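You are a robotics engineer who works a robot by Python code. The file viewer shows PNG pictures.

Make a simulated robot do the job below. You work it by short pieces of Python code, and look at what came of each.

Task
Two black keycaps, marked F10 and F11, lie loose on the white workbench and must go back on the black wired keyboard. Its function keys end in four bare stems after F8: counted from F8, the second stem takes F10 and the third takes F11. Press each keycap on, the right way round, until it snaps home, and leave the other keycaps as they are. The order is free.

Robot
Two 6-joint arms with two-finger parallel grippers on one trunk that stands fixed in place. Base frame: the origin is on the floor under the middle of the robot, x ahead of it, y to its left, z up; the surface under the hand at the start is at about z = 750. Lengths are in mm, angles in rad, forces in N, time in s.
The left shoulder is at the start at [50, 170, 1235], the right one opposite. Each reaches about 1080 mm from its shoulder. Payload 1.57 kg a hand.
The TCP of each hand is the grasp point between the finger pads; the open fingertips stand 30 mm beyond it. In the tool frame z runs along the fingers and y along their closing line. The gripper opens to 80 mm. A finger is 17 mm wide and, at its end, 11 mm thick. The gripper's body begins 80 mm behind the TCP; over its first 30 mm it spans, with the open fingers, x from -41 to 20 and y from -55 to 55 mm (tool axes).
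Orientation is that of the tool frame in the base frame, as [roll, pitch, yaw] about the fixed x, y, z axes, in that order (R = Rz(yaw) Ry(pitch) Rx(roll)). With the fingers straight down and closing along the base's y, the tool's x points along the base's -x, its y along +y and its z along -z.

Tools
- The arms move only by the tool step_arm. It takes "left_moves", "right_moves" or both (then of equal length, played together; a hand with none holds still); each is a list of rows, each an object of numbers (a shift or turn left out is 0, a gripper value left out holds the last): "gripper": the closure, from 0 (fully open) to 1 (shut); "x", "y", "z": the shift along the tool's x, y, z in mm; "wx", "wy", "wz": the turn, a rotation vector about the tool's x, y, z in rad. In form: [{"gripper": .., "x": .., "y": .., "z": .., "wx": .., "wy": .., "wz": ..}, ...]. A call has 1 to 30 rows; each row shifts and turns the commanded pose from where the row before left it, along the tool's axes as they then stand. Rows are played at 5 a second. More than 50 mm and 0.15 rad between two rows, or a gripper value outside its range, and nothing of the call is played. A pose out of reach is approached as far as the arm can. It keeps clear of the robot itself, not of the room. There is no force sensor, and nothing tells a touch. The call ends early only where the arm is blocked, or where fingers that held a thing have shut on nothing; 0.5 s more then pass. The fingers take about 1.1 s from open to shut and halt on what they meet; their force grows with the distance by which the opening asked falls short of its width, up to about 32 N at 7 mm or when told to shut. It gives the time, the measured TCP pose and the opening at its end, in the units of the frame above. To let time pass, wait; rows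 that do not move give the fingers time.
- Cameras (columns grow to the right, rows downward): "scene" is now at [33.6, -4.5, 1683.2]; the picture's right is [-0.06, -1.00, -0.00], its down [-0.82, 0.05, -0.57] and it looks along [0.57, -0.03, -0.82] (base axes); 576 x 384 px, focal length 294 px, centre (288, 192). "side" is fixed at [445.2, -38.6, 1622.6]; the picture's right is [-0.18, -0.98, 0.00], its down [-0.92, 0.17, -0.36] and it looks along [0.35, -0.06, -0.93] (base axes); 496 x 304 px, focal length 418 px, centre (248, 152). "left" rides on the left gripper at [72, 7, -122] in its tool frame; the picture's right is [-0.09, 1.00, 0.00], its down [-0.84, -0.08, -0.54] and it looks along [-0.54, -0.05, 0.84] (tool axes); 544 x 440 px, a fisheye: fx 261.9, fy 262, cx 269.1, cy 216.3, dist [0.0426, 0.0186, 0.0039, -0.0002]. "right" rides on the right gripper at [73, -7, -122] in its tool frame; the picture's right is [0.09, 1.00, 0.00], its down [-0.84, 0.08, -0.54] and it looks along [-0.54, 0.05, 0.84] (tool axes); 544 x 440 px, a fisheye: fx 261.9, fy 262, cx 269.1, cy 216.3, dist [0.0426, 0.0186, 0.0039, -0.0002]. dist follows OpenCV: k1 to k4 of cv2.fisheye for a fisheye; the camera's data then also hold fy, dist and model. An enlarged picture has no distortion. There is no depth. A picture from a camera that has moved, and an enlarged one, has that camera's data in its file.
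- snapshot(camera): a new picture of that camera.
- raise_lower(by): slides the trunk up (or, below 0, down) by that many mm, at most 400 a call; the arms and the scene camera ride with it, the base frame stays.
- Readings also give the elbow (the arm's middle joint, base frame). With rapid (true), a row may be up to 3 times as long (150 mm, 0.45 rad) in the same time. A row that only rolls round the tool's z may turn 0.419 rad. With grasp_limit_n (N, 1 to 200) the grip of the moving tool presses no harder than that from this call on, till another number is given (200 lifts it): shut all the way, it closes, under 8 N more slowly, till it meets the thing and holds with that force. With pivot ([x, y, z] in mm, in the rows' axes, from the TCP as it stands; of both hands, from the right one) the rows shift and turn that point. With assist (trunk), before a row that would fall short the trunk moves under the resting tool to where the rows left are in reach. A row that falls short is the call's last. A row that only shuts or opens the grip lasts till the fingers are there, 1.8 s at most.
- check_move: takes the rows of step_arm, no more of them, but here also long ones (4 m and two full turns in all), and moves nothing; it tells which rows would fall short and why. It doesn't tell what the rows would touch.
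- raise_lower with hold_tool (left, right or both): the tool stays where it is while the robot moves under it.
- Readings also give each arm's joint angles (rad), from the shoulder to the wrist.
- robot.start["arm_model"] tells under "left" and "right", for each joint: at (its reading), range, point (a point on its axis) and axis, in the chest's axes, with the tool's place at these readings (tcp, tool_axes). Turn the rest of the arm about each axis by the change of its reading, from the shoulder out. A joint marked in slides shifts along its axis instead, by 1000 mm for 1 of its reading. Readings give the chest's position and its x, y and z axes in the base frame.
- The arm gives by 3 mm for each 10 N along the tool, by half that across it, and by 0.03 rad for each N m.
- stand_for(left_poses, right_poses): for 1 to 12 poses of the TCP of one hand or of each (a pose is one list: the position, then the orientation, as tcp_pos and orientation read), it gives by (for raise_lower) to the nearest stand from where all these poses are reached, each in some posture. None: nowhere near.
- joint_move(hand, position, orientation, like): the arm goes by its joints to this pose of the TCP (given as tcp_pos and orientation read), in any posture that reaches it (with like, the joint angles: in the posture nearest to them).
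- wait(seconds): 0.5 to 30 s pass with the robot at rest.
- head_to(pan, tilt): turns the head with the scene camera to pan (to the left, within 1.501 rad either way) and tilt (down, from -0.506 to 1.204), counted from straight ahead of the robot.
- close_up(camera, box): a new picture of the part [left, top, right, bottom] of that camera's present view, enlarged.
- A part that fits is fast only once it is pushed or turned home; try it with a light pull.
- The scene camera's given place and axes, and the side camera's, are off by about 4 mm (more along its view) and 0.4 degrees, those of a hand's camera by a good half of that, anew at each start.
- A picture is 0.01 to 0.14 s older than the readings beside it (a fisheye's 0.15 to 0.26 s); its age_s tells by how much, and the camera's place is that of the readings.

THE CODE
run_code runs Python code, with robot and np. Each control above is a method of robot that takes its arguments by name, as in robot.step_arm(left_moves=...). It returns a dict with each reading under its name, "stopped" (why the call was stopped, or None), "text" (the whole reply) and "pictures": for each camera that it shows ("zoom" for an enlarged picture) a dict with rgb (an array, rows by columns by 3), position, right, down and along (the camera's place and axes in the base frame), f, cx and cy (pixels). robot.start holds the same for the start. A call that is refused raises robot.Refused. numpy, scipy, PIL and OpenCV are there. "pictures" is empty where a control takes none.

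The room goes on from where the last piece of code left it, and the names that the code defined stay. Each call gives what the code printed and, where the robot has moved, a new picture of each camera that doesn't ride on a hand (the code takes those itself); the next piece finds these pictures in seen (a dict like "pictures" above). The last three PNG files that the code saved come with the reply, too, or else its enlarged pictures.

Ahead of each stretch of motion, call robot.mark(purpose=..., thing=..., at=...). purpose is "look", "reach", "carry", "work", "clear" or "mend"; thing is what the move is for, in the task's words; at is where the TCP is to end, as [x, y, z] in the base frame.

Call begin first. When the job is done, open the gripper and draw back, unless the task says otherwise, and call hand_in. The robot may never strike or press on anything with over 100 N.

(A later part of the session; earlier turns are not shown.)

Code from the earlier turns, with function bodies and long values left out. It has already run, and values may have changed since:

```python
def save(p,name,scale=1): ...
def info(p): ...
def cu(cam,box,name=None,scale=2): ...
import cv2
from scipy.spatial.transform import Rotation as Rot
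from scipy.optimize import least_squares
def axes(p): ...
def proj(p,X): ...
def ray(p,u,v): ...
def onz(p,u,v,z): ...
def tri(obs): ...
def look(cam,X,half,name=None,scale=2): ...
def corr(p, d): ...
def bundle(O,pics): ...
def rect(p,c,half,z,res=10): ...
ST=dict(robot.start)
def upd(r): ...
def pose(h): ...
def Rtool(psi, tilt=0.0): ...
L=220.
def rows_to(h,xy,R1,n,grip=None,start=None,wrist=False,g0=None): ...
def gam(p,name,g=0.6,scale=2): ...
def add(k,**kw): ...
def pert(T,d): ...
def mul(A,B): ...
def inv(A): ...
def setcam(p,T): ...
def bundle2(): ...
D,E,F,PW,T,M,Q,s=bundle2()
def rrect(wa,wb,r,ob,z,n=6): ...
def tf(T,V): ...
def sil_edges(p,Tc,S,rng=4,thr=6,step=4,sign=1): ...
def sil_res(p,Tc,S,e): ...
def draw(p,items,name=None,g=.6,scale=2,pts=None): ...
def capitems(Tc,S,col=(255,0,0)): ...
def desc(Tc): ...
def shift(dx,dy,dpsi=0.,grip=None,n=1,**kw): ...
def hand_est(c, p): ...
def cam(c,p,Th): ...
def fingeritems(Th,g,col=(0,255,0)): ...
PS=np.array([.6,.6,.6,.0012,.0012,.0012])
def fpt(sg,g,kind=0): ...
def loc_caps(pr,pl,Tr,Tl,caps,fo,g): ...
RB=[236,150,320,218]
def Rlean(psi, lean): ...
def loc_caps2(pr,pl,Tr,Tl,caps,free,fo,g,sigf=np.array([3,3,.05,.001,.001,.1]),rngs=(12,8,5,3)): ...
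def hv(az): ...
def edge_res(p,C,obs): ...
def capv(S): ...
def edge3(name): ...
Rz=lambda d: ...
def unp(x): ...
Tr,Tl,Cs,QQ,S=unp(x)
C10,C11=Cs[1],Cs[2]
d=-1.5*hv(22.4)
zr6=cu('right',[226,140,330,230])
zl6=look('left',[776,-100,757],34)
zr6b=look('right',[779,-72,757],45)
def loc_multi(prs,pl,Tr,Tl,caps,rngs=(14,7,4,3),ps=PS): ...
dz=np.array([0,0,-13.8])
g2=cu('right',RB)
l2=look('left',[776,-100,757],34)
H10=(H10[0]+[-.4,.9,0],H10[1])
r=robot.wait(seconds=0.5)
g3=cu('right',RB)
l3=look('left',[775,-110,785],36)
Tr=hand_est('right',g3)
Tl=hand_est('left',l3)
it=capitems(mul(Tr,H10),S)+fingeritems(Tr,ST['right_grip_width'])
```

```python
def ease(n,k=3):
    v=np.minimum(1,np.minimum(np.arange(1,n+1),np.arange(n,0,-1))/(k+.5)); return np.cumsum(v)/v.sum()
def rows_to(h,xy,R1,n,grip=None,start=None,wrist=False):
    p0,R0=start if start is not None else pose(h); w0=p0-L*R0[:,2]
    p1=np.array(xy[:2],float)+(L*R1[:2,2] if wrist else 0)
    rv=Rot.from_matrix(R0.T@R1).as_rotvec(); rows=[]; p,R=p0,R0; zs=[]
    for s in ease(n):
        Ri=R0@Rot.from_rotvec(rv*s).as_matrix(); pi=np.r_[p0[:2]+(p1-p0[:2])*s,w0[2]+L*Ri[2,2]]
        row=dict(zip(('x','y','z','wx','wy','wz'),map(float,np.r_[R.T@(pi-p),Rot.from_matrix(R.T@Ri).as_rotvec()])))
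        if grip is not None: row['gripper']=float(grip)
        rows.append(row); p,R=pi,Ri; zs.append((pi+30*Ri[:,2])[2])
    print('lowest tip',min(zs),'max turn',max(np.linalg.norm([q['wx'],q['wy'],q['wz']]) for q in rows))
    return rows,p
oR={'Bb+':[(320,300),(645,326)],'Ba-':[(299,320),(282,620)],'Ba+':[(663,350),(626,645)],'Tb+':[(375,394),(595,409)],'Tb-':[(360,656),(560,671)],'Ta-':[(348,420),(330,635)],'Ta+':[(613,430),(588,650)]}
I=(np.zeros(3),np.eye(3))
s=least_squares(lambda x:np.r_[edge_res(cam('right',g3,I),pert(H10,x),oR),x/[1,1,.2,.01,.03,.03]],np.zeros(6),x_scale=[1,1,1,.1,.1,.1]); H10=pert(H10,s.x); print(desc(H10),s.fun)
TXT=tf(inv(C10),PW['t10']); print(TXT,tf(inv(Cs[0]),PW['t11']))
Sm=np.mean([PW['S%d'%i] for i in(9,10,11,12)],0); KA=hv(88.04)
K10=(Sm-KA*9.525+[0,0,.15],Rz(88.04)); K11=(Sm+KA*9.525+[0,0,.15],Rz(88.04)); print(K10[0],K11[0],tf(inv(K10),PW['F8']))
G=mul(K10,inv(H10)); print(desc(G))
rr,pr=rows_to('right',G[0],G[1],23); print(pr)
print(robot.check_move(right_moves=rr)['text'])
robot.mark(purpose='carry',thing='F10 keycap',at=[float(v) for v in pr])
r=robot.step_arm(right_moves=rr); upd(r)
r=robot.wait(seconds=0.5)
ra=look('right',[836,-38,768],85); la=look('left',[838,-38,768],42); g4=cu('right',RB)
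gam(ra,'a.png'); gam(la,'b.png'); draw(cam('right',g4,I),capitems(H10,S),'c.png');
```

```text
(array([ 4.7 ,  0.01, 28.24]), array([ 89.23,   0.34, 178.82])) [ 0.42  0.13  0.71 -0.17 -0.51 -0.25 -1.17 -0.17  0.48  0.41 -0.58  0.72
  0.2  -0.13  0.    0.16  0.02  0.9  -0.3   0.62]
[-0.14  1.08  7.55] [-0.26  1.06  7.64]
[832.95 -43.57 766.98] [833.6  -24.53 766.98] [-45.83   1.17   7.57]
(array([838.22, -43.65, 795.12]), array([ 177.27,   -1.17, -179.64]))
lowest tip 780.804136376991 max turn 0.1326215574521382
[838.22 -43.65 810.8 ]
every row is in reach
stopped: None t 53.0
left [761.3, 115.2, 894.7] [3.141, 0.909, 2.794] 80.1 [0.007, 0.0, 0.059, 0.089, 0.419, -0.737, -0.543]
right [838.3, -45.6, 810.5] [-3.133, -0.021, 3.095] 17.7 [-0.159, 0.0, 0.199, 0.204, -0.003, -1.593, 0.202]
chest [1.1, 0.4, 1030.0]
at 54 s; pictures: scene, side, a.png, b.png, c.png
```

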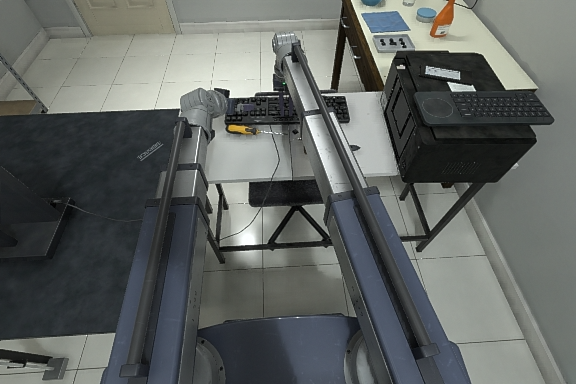

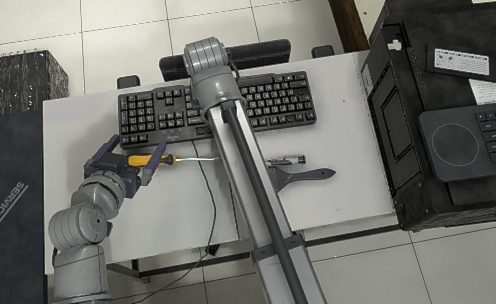

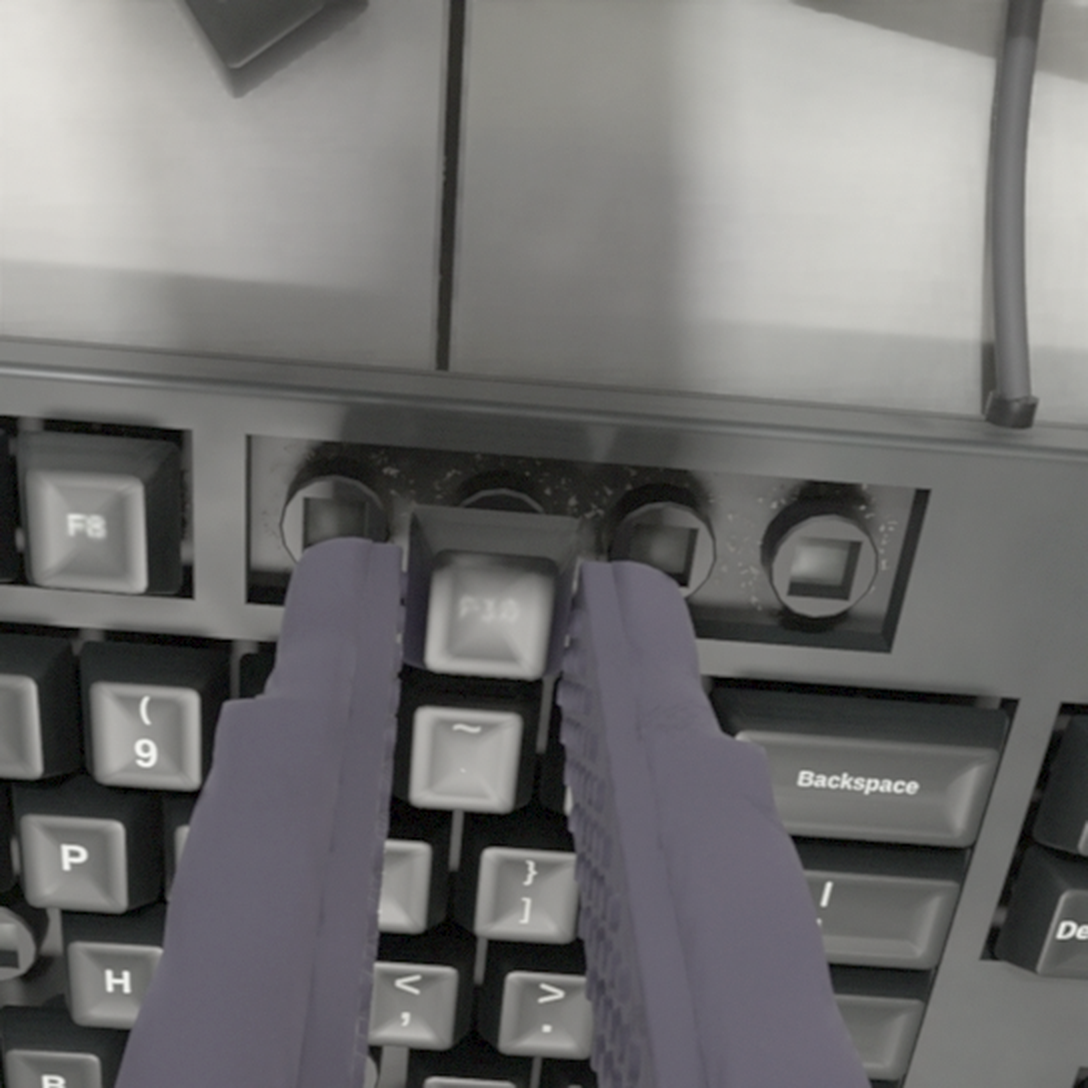

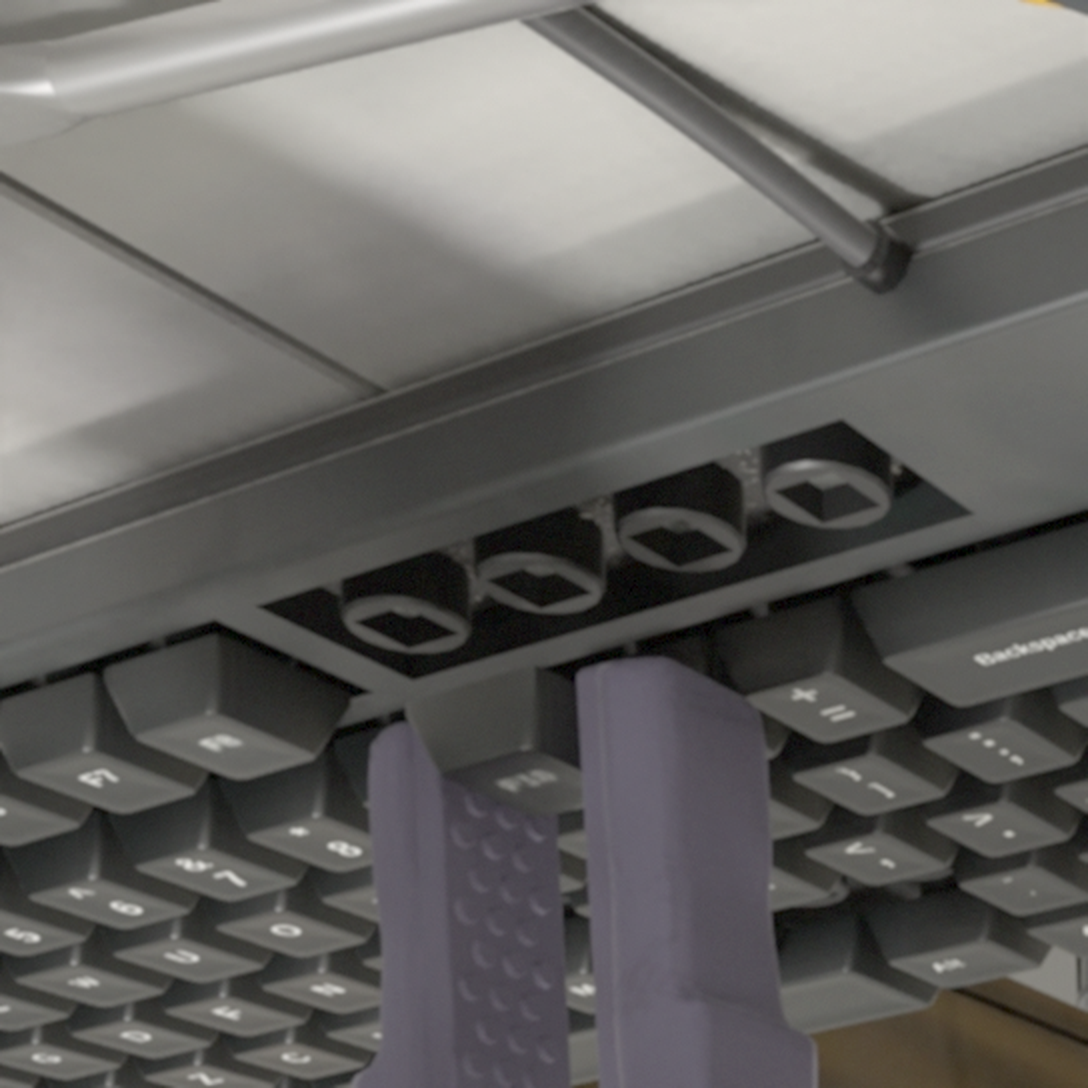

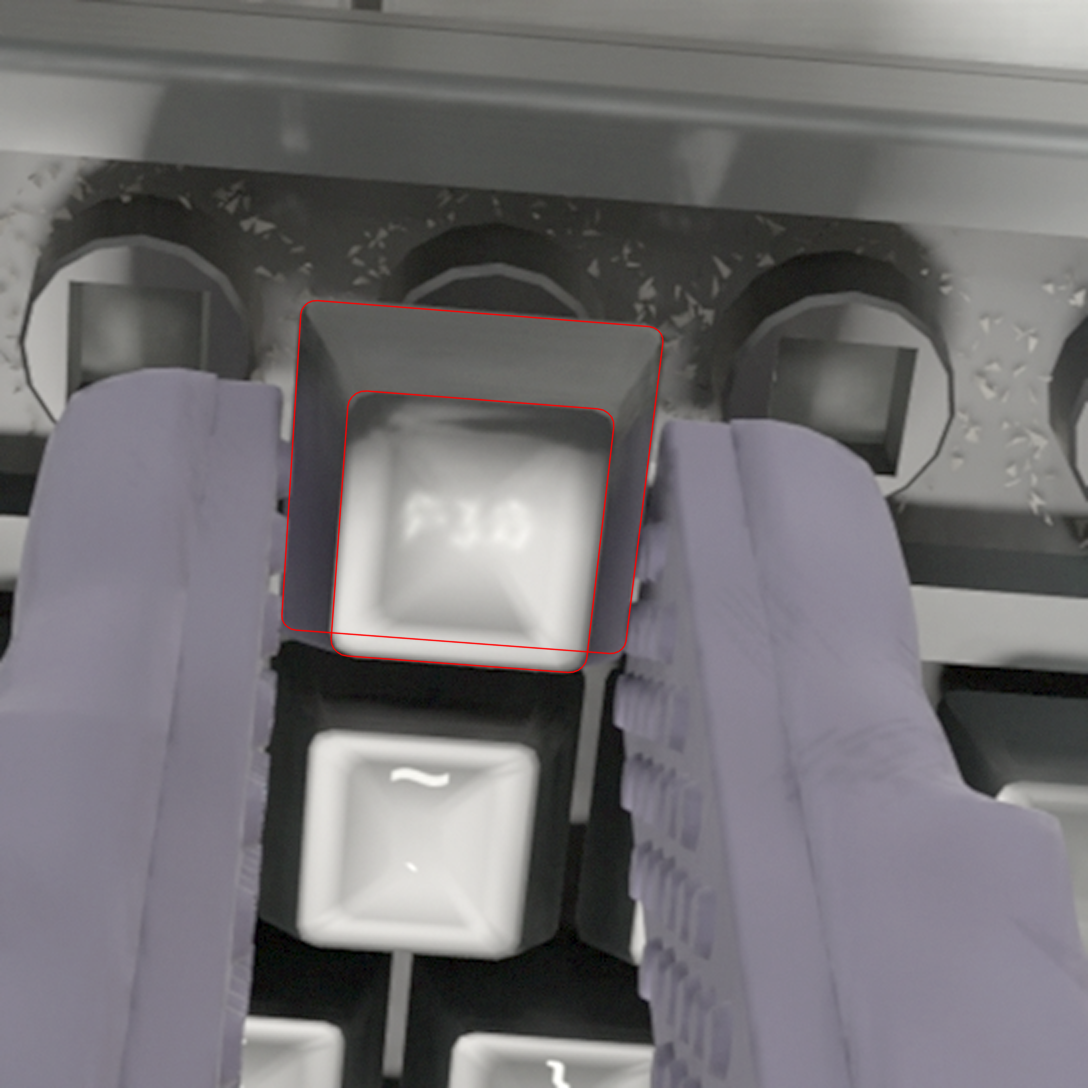

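```python
KB=hv(178.04)
for i,c in((9,Sm-KA*28.575),(10,Sm-KA*9.525),(11,Sm+KA*9.525),(12,Sm+KA*28.575)):
    for sa in'+-':
        for sb in'+-': PW['H%d%s%s'%(i,sa,sb)]=c+KA*3.67*int(sa+'1')+KB*3.67*int(sb+'1')
def loc_pts(obs,Tr0,Tl0,extra=None,ps=PS*[2,2,2,1,1,1],nx=0):
    def res(x):
        TT={'right':pert(Tr0,x[:6]),'left':pert(Tl0,x[6:12])}
        r=[x[:6]/ps,x[6:12]/ps]
        for c,p,o in obs:
            if o: r.append((proj(cam(c,p,TT[c]),np.array([PW[n] for n in o]))-np.array(list(o.values()))/2).ravel()/.6)
        if extra: r.append(extra(TT,x[12:]))
        return np.concatenate(r)
    s=least_squares(res,np.zeros(12+nx),x_scale=np.r_[PS,PS,np.tile(PS,3)[:nx]],loss='soft_l1')
    print('res rms',np.sqrt(np.mean(s.fun[12:]**2)).round(2),'max',np.abs(s.fun[12:]).max().round(1),'n',len(s.fun)-12,'prior',s.fun[:12].round(1))
    return pert(Tr0,s.x[:6]),pert(Tl0,s.x[6:12]),s
obs=[('right',ra,dict(W1=(246,434),W3=(932,490),W4=(891,653),W2=(246,602),F8=(86,527),tilde=(467,729),S12=(824,568))),
('right',g4,{'H9-+':(70,281),'H9++':(210,292),'H11-+':(779,336),'H11++':(918,348),'H11+-':(896,475),'tilde':(420,777)}),
('left',la,dict(W1=(257,607),W2=(411,679),W3=(841,420),W4=(973,513),plus=(803,695),eq=(837,712),F8=(220,742),S9=(405,625),S10=(540,584),S11=(681,541),S12=(827,496)))]
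ex=lambda TT,x:edge_res(cam('left',la,TT['left']),mul(TT['right'],H10),{'txt':[(526,781)],'Bb+':[(410,707),(528,669)]})/.6
Tr,Tl,s=loc_pts(obs,hand_est('right',ra),hand_est('left',la),ex); print(s.fun[12:])
print(desc(Tr),desc(Tl)); Cw=mul(Tr,H10); print('cap vs seat',desc(mul(inv(K10),Cw)),Cw[0]-K10[0])
draw(cam('left',la,Tl),capitems(Cw,S)+fingeritems(Tr,17.7),'a.png')
REF={'right':cam('right',ra,Tr),'left':cam('left',la,Tl)}
for n,uv in dict(k9=(146,753),kpar=(146,711),kP=(74,857),kBs=(858,783)).items(): PW[n]=onz(REF['right'],uv[0]/2,uv[1]/2,774.65)
for n,uv in dict(kF7=(98,776),k8=(343,849),k7=(210,869),ksc=(996,748)).items(): PW[n]=onz(REF['left'],uv[0]/2,uv[1]/2,774.65)
def patch(p,c,half,res=10):
    n=int(2*half*res); ii,jj=np.meshgrid(np.arange(n)+.5,np.arange(n)+.5,indexing='ij')
    X=np.stack([c[0]-half+ii/res,c[1]-half+jj/res,np.full(ii.shape,c[2])],-1).reshape(-1,3)
    uv=(proj(p,X)-.5).reshape(n,n,2).astype(np.float32)
    g=cv2.remap(np.log(p['rgb'].astype(np.float32).mean(2)+8),uv[...,0],uv[...,1],cv2.INTER_CUBIC,borderMode=cv2.BORDER_REPLICATE)
    return g
def track(ref,q,names,half=3.5,srch=3,thr=.85):
    o={}
    for n in names:
        a=patch(ref,PW[n],half); b=patch(q,PW[n],half+srch); m=cv2.matchTemplate(b,a,cv2.TM_CCOEFF_NORMED)
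        i,j=np.unravel_index(m.argmax(),m.shape)
        if m[i,j]<thr or min(i,j)==0 or max(i,j)==m.shape[0]-1: continue
        sub=lambda l,c,r:.5*(l-r)/(l-2*c+r)
        d=np.array([i+sub(*m[i-1:i+2,j]),j+sub(*m[i,j-1:j+2])])/10-srch
        o[n]=tuple(proj(q,PW[n]+np.r_[d,0])[0]*2)
    return o
```

```text
res rms 0.82 max 2.2 n 52 prior [ 0.6  0.1 -0.3  0.4 -0.  -0.3 -0.3  0.6 -0.5 -0.1 -0.2  0.6]
[-0.03  0.15 -0.98 -1.69 -0.15 -0.88 -0.26  0.37 -0.41 -1.15 -0.01 -0.93
 -0.14 -0.12  0.05 -0.25 -1.67 -0.24  2.19  1.26 -0.44  0.3   0.25  0.05
  1.35  0.54 -0.85 -1.56  0.48  0.16  0.01 -1.3  -0.14  0.42 -0.15 -0.39
 -0.12  0.22 -0.08 -0.15  0.43  0.33  0.34  0.06 -0.27  0.54  0.58  0.76
 -0.05  2.02 -2.22  0.3 ]
(array([837.89, -44.81, 809.85]), array([ 177.31,   -1.22, -179.51])) (array([761.01, 115.57, 894.99]), array([160.03,  52.11, 179.94]))
cap vs seat (array([-1.24,  0.32, 14.74]), array([0.05, 0.14, 0.05])) [-0.36 -1.23 14.74]
at 54 s; pictures: a.png
```

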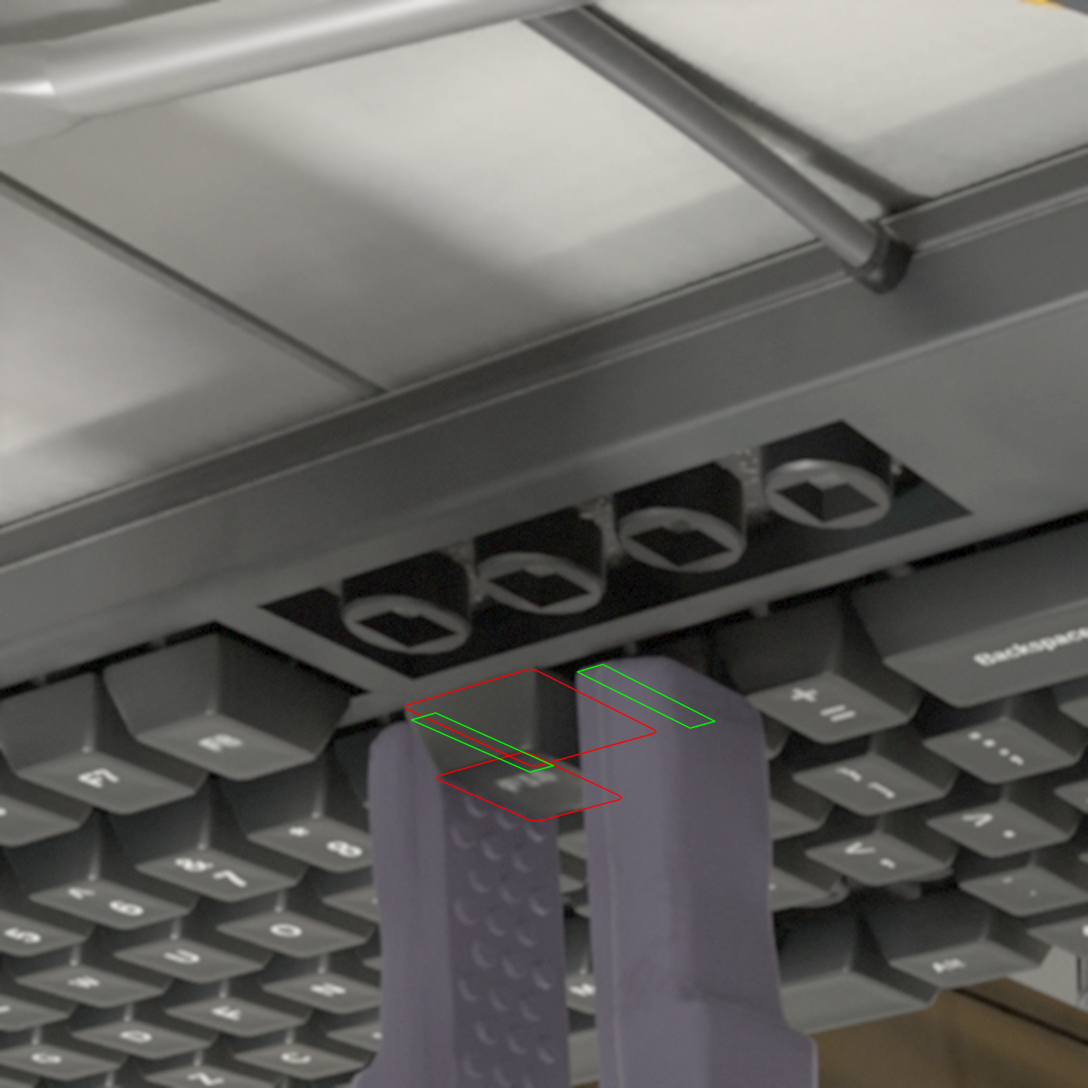

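```python
NR=['W1','W2','W3','W4','F8','S12','tilde','k9','kpar','kP','kBs']; NL=['W1','W3','W4','F8','S12','plus','eq','kF7','k8','k7','ksc']
def measure(Tr,Tl,H,K,d=(0,0,0),wait=True):
    if wait: upd_=robot.wait(seconds=0.5); ST.update({k:v for k,v in upd_.items() if k.startswith(('left_','right_','chest'))})
    ra=look('right',[836,-38,768],85); la=look('left',[838,-38,768],42); d=np.array(d,float)
    Tr0=(Tr[0]+d,hand_est('right',ra)[1]); Tl0=(Tl[0]+[0,0,d[2]],hand_est('left',la)[1]); Tr,Tl=Tr0,Tl0
    for it in range(2):
        obs=[('right',ra,track(REF['right'],cam('right',ra,Tr),NR)),('left',la,track(REF['left'],cam('left',la,Tl),NL))]
        Tr,Tl,s=loc_pts(obs,Tr0,Tl0)
    print([list(o[2]) for o in obs]); print(desc(Tr),desc(Tl))
    Cw=mul(Tr,H); print('cap vs seat',desc(mul(inv(K),Cw)),'world',Cw[0]-K[0])
    return Tr,Tl,ra,la,Cw
robot.mark(purpose='carry',thing='F10 keycap',at=[838.2,-43.6,799])
r=shift(0.36,1.23)
r=robot.raise_lower(by=-10.7); upd(r)
Tr,Tl,ra,la,Cw=measure(Tr,Tl,H10,K10,(.36,1.23,-10.7))
it=capitems(Cw,S)+fingeritems(Tr,17.7)
draw(cam('right',ra,Tr),it,'a.png'); draw(cam('left',la,Tl),it,'b.png');
```

```text
stopped: None t 54.0
left [761.3, 115.2, 894.7] [3.141, 0.909, 2.794] 80.1 [0.007, 0.0, 0.059, 0.089, 0.419, -0.737, -0.543]
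right [838.9, -42.3, 809.5] [-3.134, -0.022, 3.094] 17.7 [-0.161, 0.0, 0.199, 0.204, -0.003, -1.593, 0.208]
chest [1.1, 0.4, 1030.0]
stopped: None t 54.9
left [760.9, 115.8, 884.1] [3.141, 0.909, 2.794] 80.1 [0.007, 0.0, 0.059, 0.089, 0.421, -0.737, -0.545]
right [837.4, -43.1, 798.2] [-3.134, -0.022, 3.094] 17.7 [-0.161, 0.0, 0.199, 0.204, -0.003, -1.593, 0.208]
chest [1.2, -0.0, 1019.2]
res rms 0.19 max 0.6 n 44 prior [ 0.6  0.3 -0.4 -0.1  0.   0.1 -0.2  0.3 -0.2  0.2  0.1  0.1]
res rms 0.19 max 0.6 n 44 prior [ 0.6  0.3 -0.4 -0.1  0.   0.1 -0.2  0.3 -0.2  0.2  0.1  0.1]
[['W1', 'W2', 'W3', 'W4', 'F8', 'S12', 'tilde', 'k9', 'kpar', 'kP', 'kBs'], ['W1', 'W3', 'W4', 'F8', 'S12', 'plus', 'eq', 'kF7', 'k8', 'k7', 'ksc']]
(array([837.58, -43.14, 799.65]), array([ 177.26,   -1.25, -179.53])) (array([761.05, 115.89, 884.58]), array([160.01,  52.12, 179.89]))
cap vs seat (array([0.43, 0.69, 4.54]), array([-0.01,  0.12,  0.08])) world [-0.68  0.45  4.54]
at 55 s; pictures: scene, side, a.png, b.png
```

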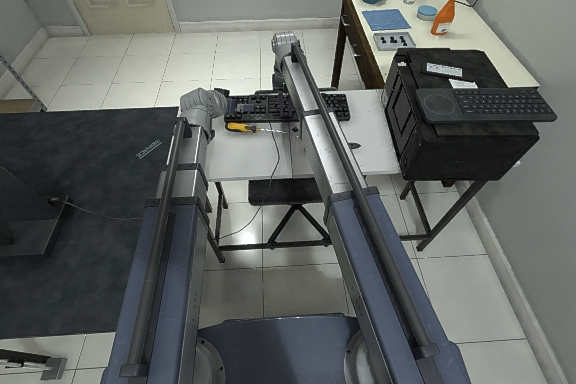

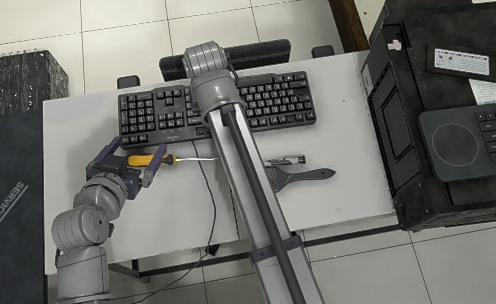

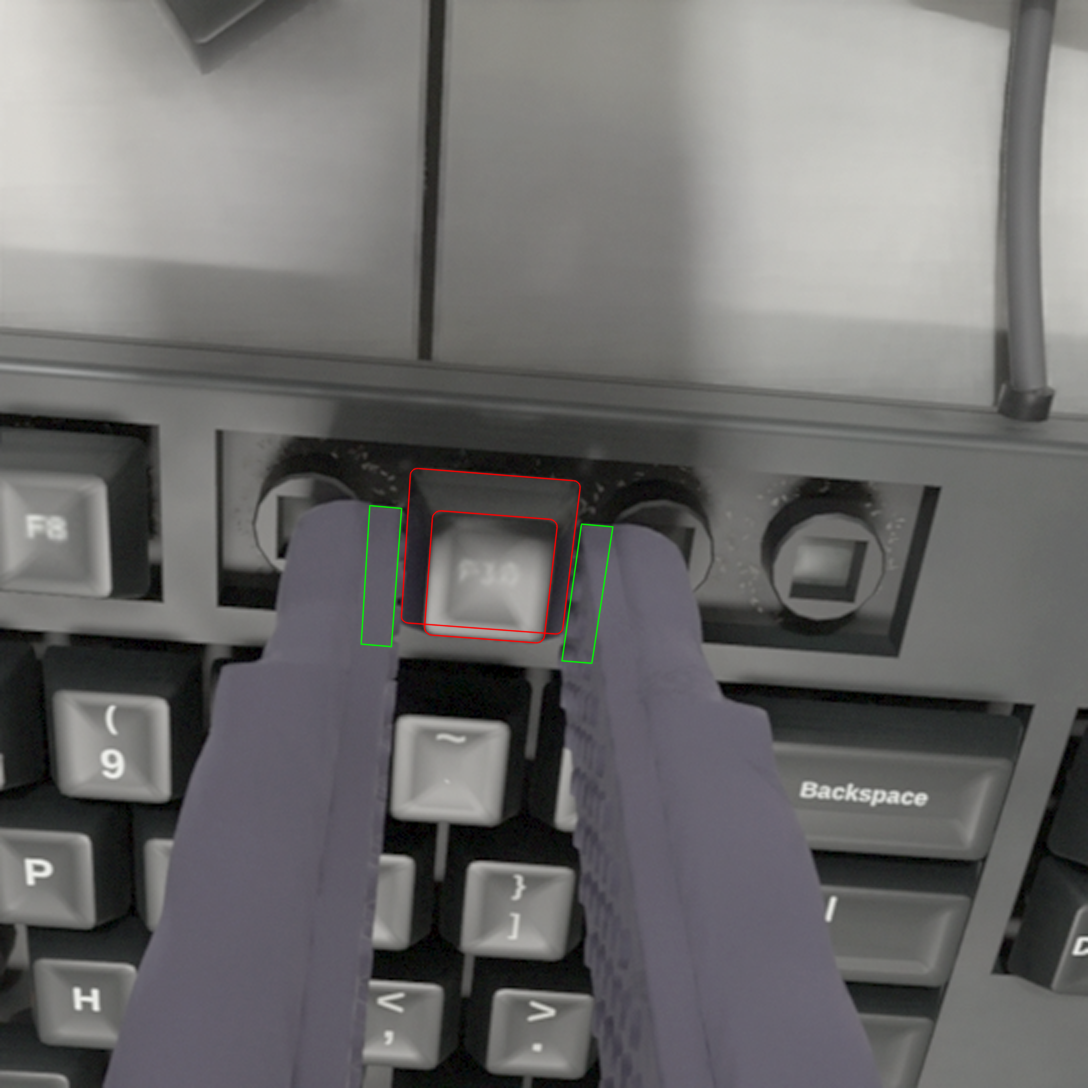

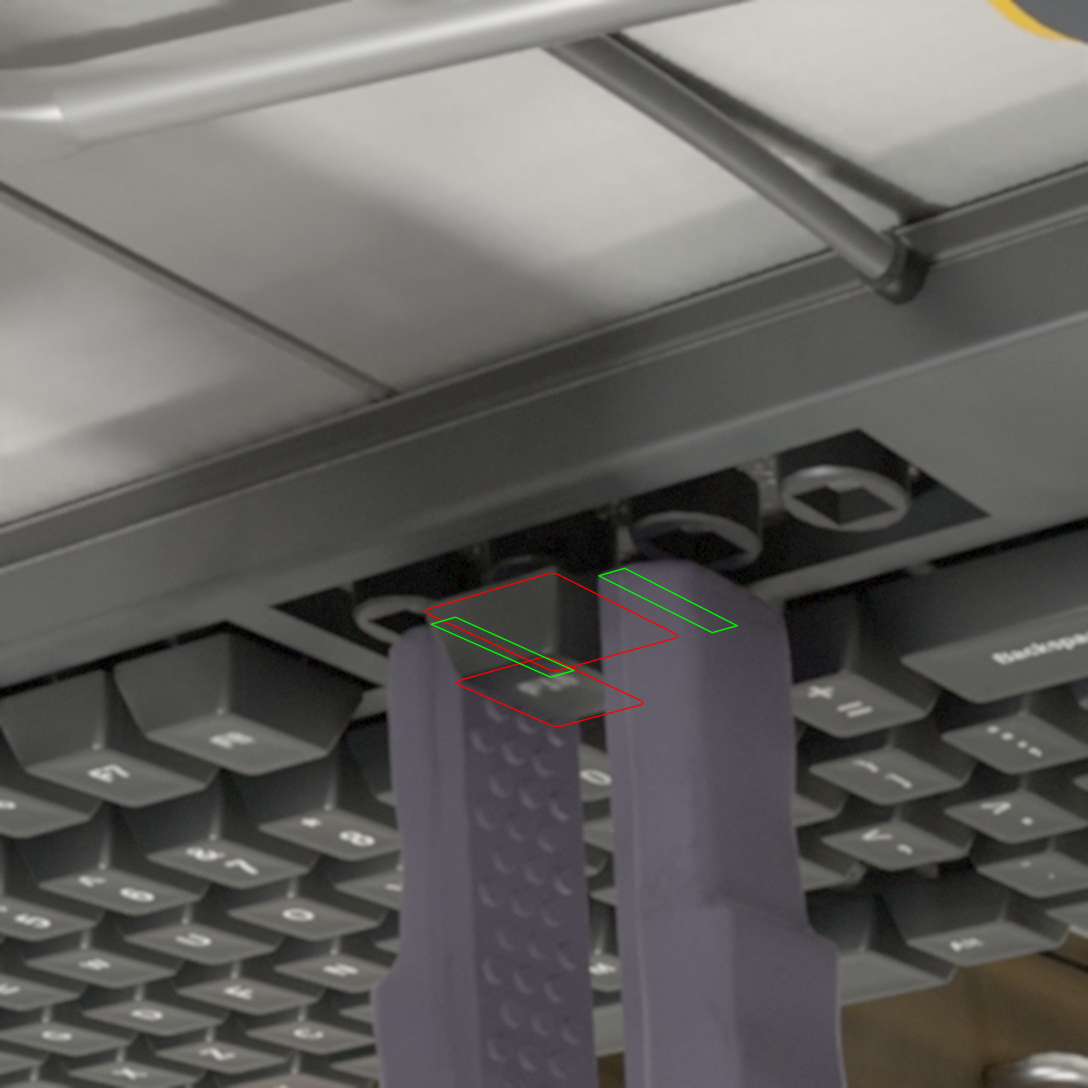

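```python
def track_moving(ref,Xref,q,X,half=3,srch=2.5):
    a=patch(ref,Xref,half); b=patch(q,X,half+srch); m=cv2.matchTemplate(b,a,cv2.TM_CCOEFF_NORMED)
    i,j=np.unravel_index(m.argmax(),m.shape); d=np.array([i,j])/10-srch
    return proj(q,X+np.r_[d,0])[0],m[i,j]
CT=dict(ref=REF['left'],X=onz(REF['left'],526/2,781/2,789.3))
def measure(Tr,Tl,H,K,d=(0,0,0),wait=True,held=True):
    if wait: upd_=robot.wait(seconds=0.5); ST.update({k:v for k,v in upd_.items() if k.startswith(('left_','right_','chest'))})
    ra=look('right',[836,-38,768],85); la=look('left',[838,-38,768],42); d=np.array(d,float)
    Tr0=(Tr[0]+d,hand_est('right',ra)[1]); Tl0=(Tl[0]+[0,0,d[2]],hand_est('left',la)[1]); Tr,Tl=Tr0,Tl0
    for it in range(3):
        obs=[('right',ra,track(REF['right'],cam('right',ra,Tr),NR)),('left',la,track(REF['left'],cam('left',la,Tl),NL))]
        ex=None
        if held and it:
            uv,sc=track_moving(CT['ref'],CT['X'],cam('left',la,Tl),tf(mul(Tr,H),TXT)); 
            if sc>.7: ex=lambda TT,x:(proj(cam('left',la,TT['left']),tf(mul(TT['right'],H),TXT))[0]-uv)/.4
        Tr,Tl,s=loc_pts(obs,Tr0,Tl0,ex)
    print([len(o[2]) for o in obs],sc if held else ''); print(desc(Tr),desc(Tl))
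    Cw=mul(Tr,H); print('cap vs seat',desc(mul(inv(K),Cw)),'world',Cw[0]-K[0])
    return Tr,Tl,ra,la,Cw
Tr,Tl,ra,la,Cw=measure(Tr,Tl,H10,K10,wait=False)
e=K10[0]-Cw[0]
robot.mark(purpose='carry',thing='F10 keycap',at=[838.2,-43.6,799])
r=shift(e[0],e[1])
Tr,Tl,ra,la,Cw=measure(Tr,Tl,H10,K10,(e[0],e[1],0))
```

```text
res rms 0.19 max 0.6 n 44 prior [ 0.   0.  -0.  -0.1  0.   0.1  0.   0.  -0.   0.2  0.1  0. ]
res rms 0.67 max 4.1 n 46 prior [-0.1  0.   0.1 -0.1 -0.3  0.1 -0.   0.  -0.   0.2  0.3  0. ]
res rms 0.67 max 4.1 n 46 prior [-0.   0.   0.1 -0.1 -0.3  0.1 -0.   0.  -0.   0.2  0.3 -0. ]
[11, 11] 0.99650955
(array([837.63, -43.14, 799.48]), array([ 177.26,   -1.23, -179.53])) (array([761.05, 115.92, 884.65]), array([160.02,  52.11, 179.89]))
cap vs seat (array([0.44, 0.64, 4.37]), array([-0.01,  0.12,  0.05])) world [-0.62  0.46  4.37]
stopped: None t 55.7
left [760.9, 115.8, 884.1] [3.141, 0.909, 2.794] 80.1 [0.007, 0.0, 0.059, 0.089, 0.421, -0.737, -0.545]
right [838.5, -43.0, 798.6] [-3.134, -0.022, 3.094] 17.7 [-0.161, 0.0, 0.199, 0.204, -0.003, -1.593, 0.208]
chest [1.3, -0.0, 1019.3]
res rms 0.21 max 0.7 n 44 prior [ 0.1  0.5 -0.1 -0.2  0.   0.2  0.  -0.  -0.   0.1  0.2 -0. ]
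res rms 0.59 max 3.4 n 46 prior [ 0.   0.5  0.  -0.2 -0.3  0.2 -0.  -0.  -0.   0.2  0.3  0. ]
res rms 0.58 max 3.4 n 46 prior [ 0.   0.5  0.  -0.1 -0.3  0.2 -0.  -0.  -0.   0.2  0.3 -0. ]
[11, 11] 0.99681544
(array([838.22, -42.96, 799.46]), array([ 177.29,   -1.2 , -179.54])) (array([761.03, 115.91, 884.66]), array([160.02,  52.11, 179.9 ]))
cap vs seat (array([0.64, 0.04, 4.35]), array([0.02, 0.1 , 0.02])) world [-0.01  0.64  4.35]
at 56 s; pictures: scene, side, 212_zoom.png, 216_zoom.png, 218_zoom.png
```

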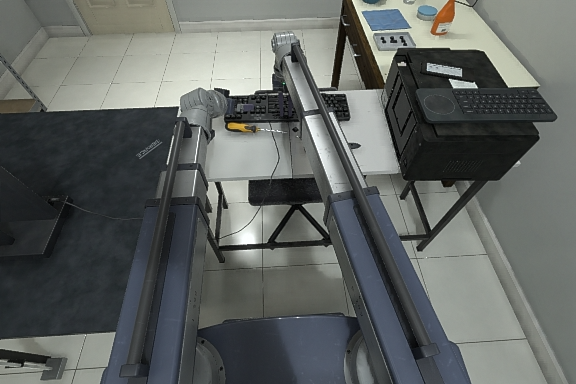

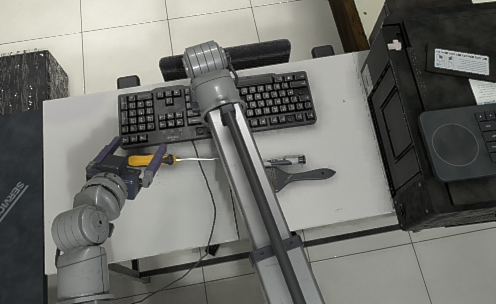

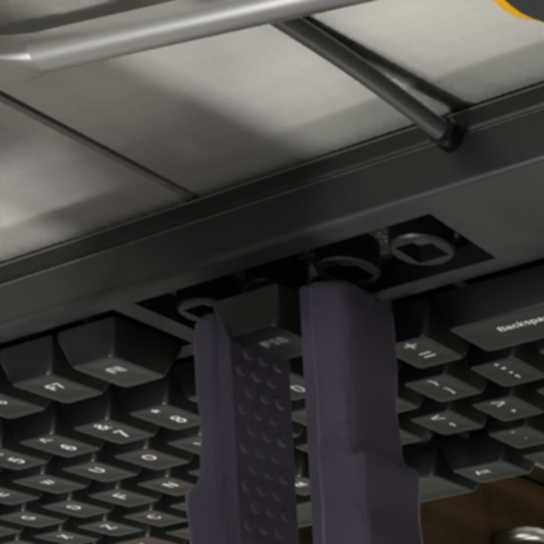

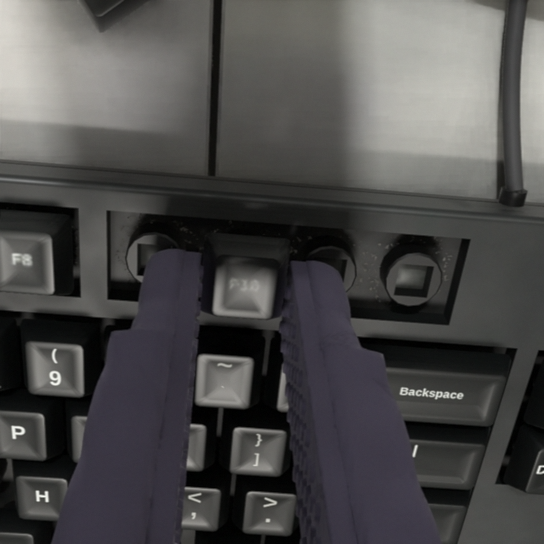

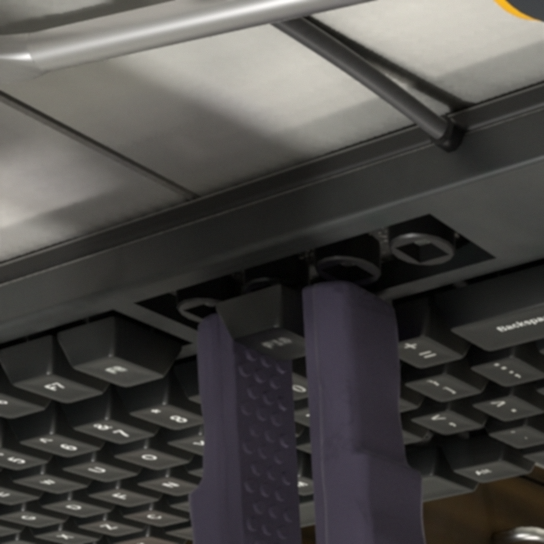

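```python
def nudge(dx,dy,**kw):
    # swing the tool about the wrist centre so that the fingertips shift by dx, dy
    p,R=pose('right'); d=R.T@np.array([dx,dy,0.]); w=np.cross([0,0,1.],d)/250
    t=Rot.from_rotvec(w).apply([0,0,L])-[0,0,L]
    r=robot.step_arm(right_moves=[dict(zip(('x','y','z','wx','wy','wz'),map(float,np.r_[t,w])))],**kw); upd(r); return r
robot.mark(purpose='carry',thing='F10 keycap',at=[838.2,-43.6,797])
r=nudge(0,-0.55)
Tr,Tl,ra,la,Cw=measure(Tr,Tl,H10,K10,(0,-.55,0))
e=Cw[0]-K10[0]
if np.abs(e[:2]).max()<0.6:
    dz=float(1.7-e[2]); r=robot.raise_lower(by=dz); upd(r)
    Tr,Tl,ra,la,Cw=measure(Tr,Tl,H10,K10,(0,0,dz))
g4=cu('right',RB)
it=capitems(Cw,S)+fingeritems(Tr,17.7)
draw(cam('right',g4,Tr),it,'a.png'); draw(cam('left',la,Tl),it,'b.png');
```

```text
stopped: None t 56.5
left [760.9, 115.8, 884.1] [3.141, 0.909, 2.794] 80.1 [0.007, 0.0, 0.059, 0.089, 0.421, -0.737, -0.545]
right [838.5, -43.0, 798.6] [-3.134, -0.022, 3.094] 17.7 [-0.161, 0.0, 0.199, 0.204, -0.003, -1.593, 0.208]
chest [1.3, -0.0, 1019.3]
res rms 0.18 max 0.6 n 44 prior [ 0.1  0.4 -0.2 -0.1  0.   0.3  0.  -0.   0.   0.2  0.1  0. ]
res rms 0.58 max 3.4 n 46 prior [ 0.   0.4  0.  -0.2 -0.3  0.2 -0.  -0.   0.   0.2  0.3  0. ]
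res rms 0.58 max 3.4 n 46 prior [ 0.   0.4 -0.  -0.1 -0.3  0.2 -0.  -0.   0.   0.2  0.3 -0. ]
[11, 11] 0.99676925
(array([838.23, -42.99, 799.46]), array([ 177.29,   -1.2 , -179.54])) (array([761.06, 115.9 , 884.65]), array([160.02,  52.11, 179.9 ]))
cap vs seat (array([0.61, 0.02, 4.35]), array([0.02, 0.1 , 0.02])) world [-0.    0.61  4.35]
at 57 s; pictures: scene, side, a.png, b.png
```

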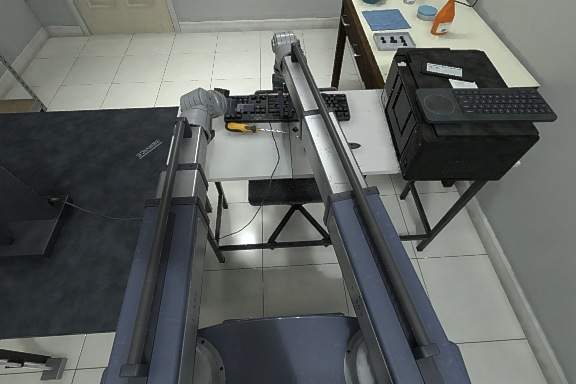

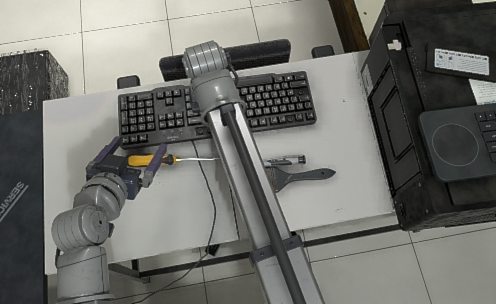

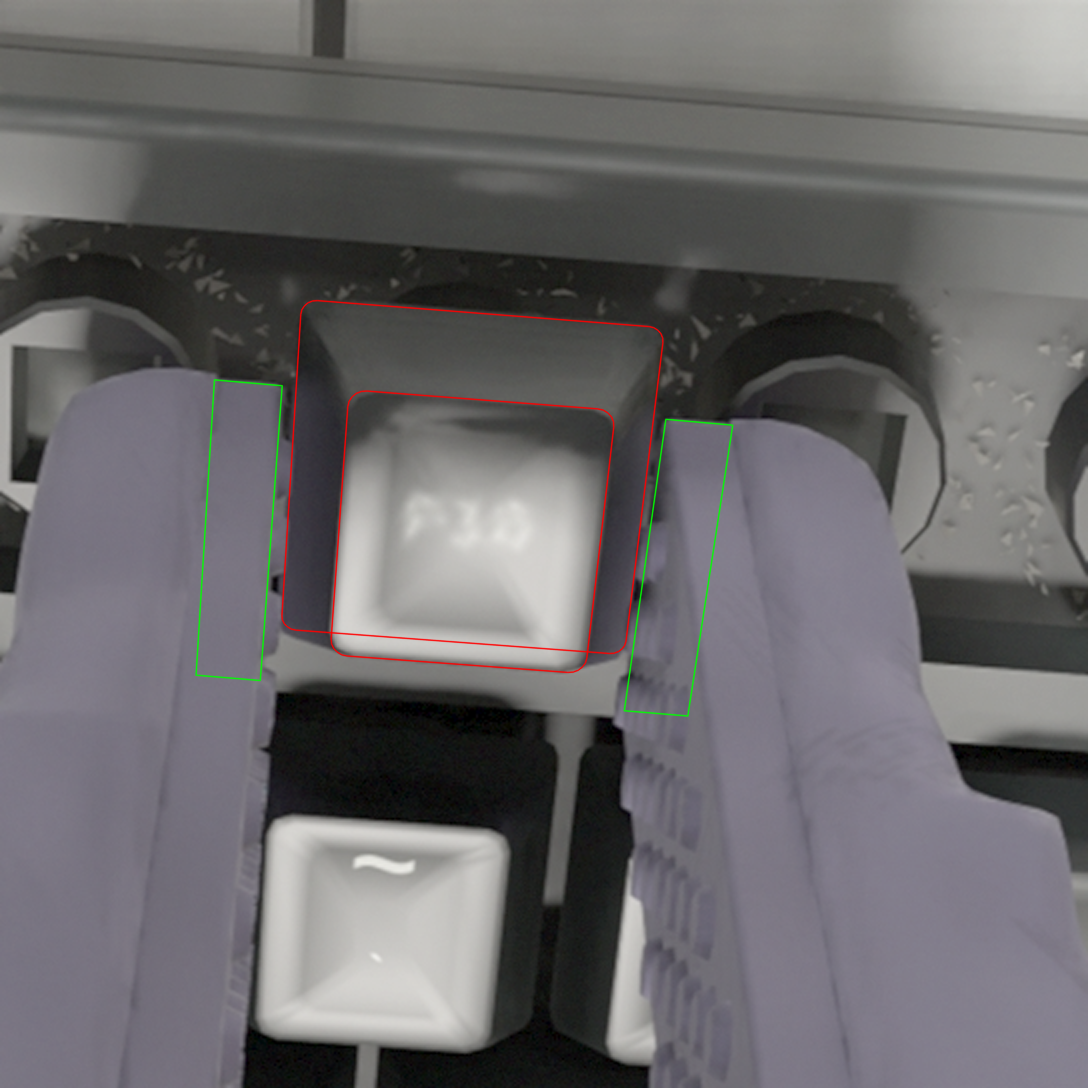

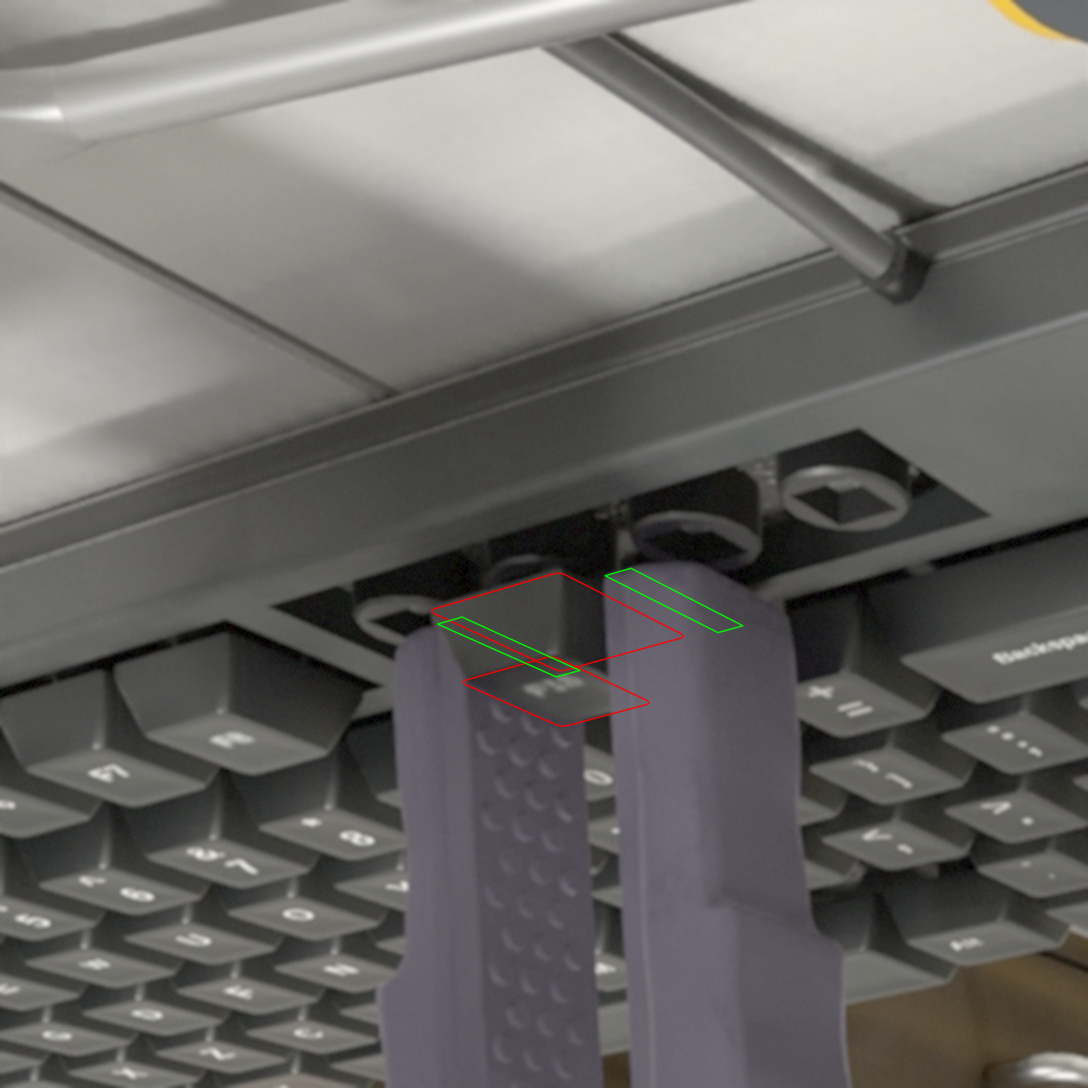

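```python
robot.mark(purpose='carry',thing='F10 keycap',at=[838.2,-43.3,796.8])
dz=-2.6; r=robot.raise_lower(by=dz); upd(r)
Tr,Tl,ra,la,Cw=measure(Tr,Tl,H10,K10,(0,0,dz))
g4=cu('right',RB)
it=capitems(Cw,S)+fingeritems(Tr,17.7)
draw(cam('right',g4,Tr),it,'a.png'); draw(cam('left',la,Tl),it,'b.png');
```

```text
stopped: None t 57.6
left [760.8, 115.0, 882.1] [3.141, 0.909, 2.794] 80.1 [0.007, 0.0, 0.059, 0.089, 0.419, -0.737, -0.543]
right [837.9, -43.6, 796.7] [-3.134, -0.022, 3.094] 17.7 [-0.159, 0.0, 0.199, 0.204, -0.003, -1.593, 0.206]
chest [0.4, 0.8, 1017.2]
res rms 0.22 max 0.7 n 44 prior [ 0.5 -0.7 -0.4 -0.3  0.   0.7  0.1 -0.2 -0.3  0.1  0.1  0. ]
res rms 0.6 max 3.5 n 46 prior [ 0.4 -0.7 -0.3 -0.3 -0.2  0.7  0.  -0.2 -0.3  0.1  0.3  0. ]
res rms 0.6 max 3.4 n 46 prior [ 0.4 -0.7 -0.2 -0.2 -0.2  0.7  0.  -0.2 -0.3  0.   0.3 -0. ]
[11, 11] 0.99692166
(array([837.75, -43.79, 797.18]), array([ 177.29,   -1.19, -179.53])) (array([760.67, 115.79, 882.25]), array([160.02,  52.1 , 179.93]))
cap vs seat (array([-0.21,  0.49,  2.06]), array([0.02, 0.11, 0.02])) world [-0.49 -0.2   2.06]
at 58 s; pictures: scene, side, a.png, b.png
```

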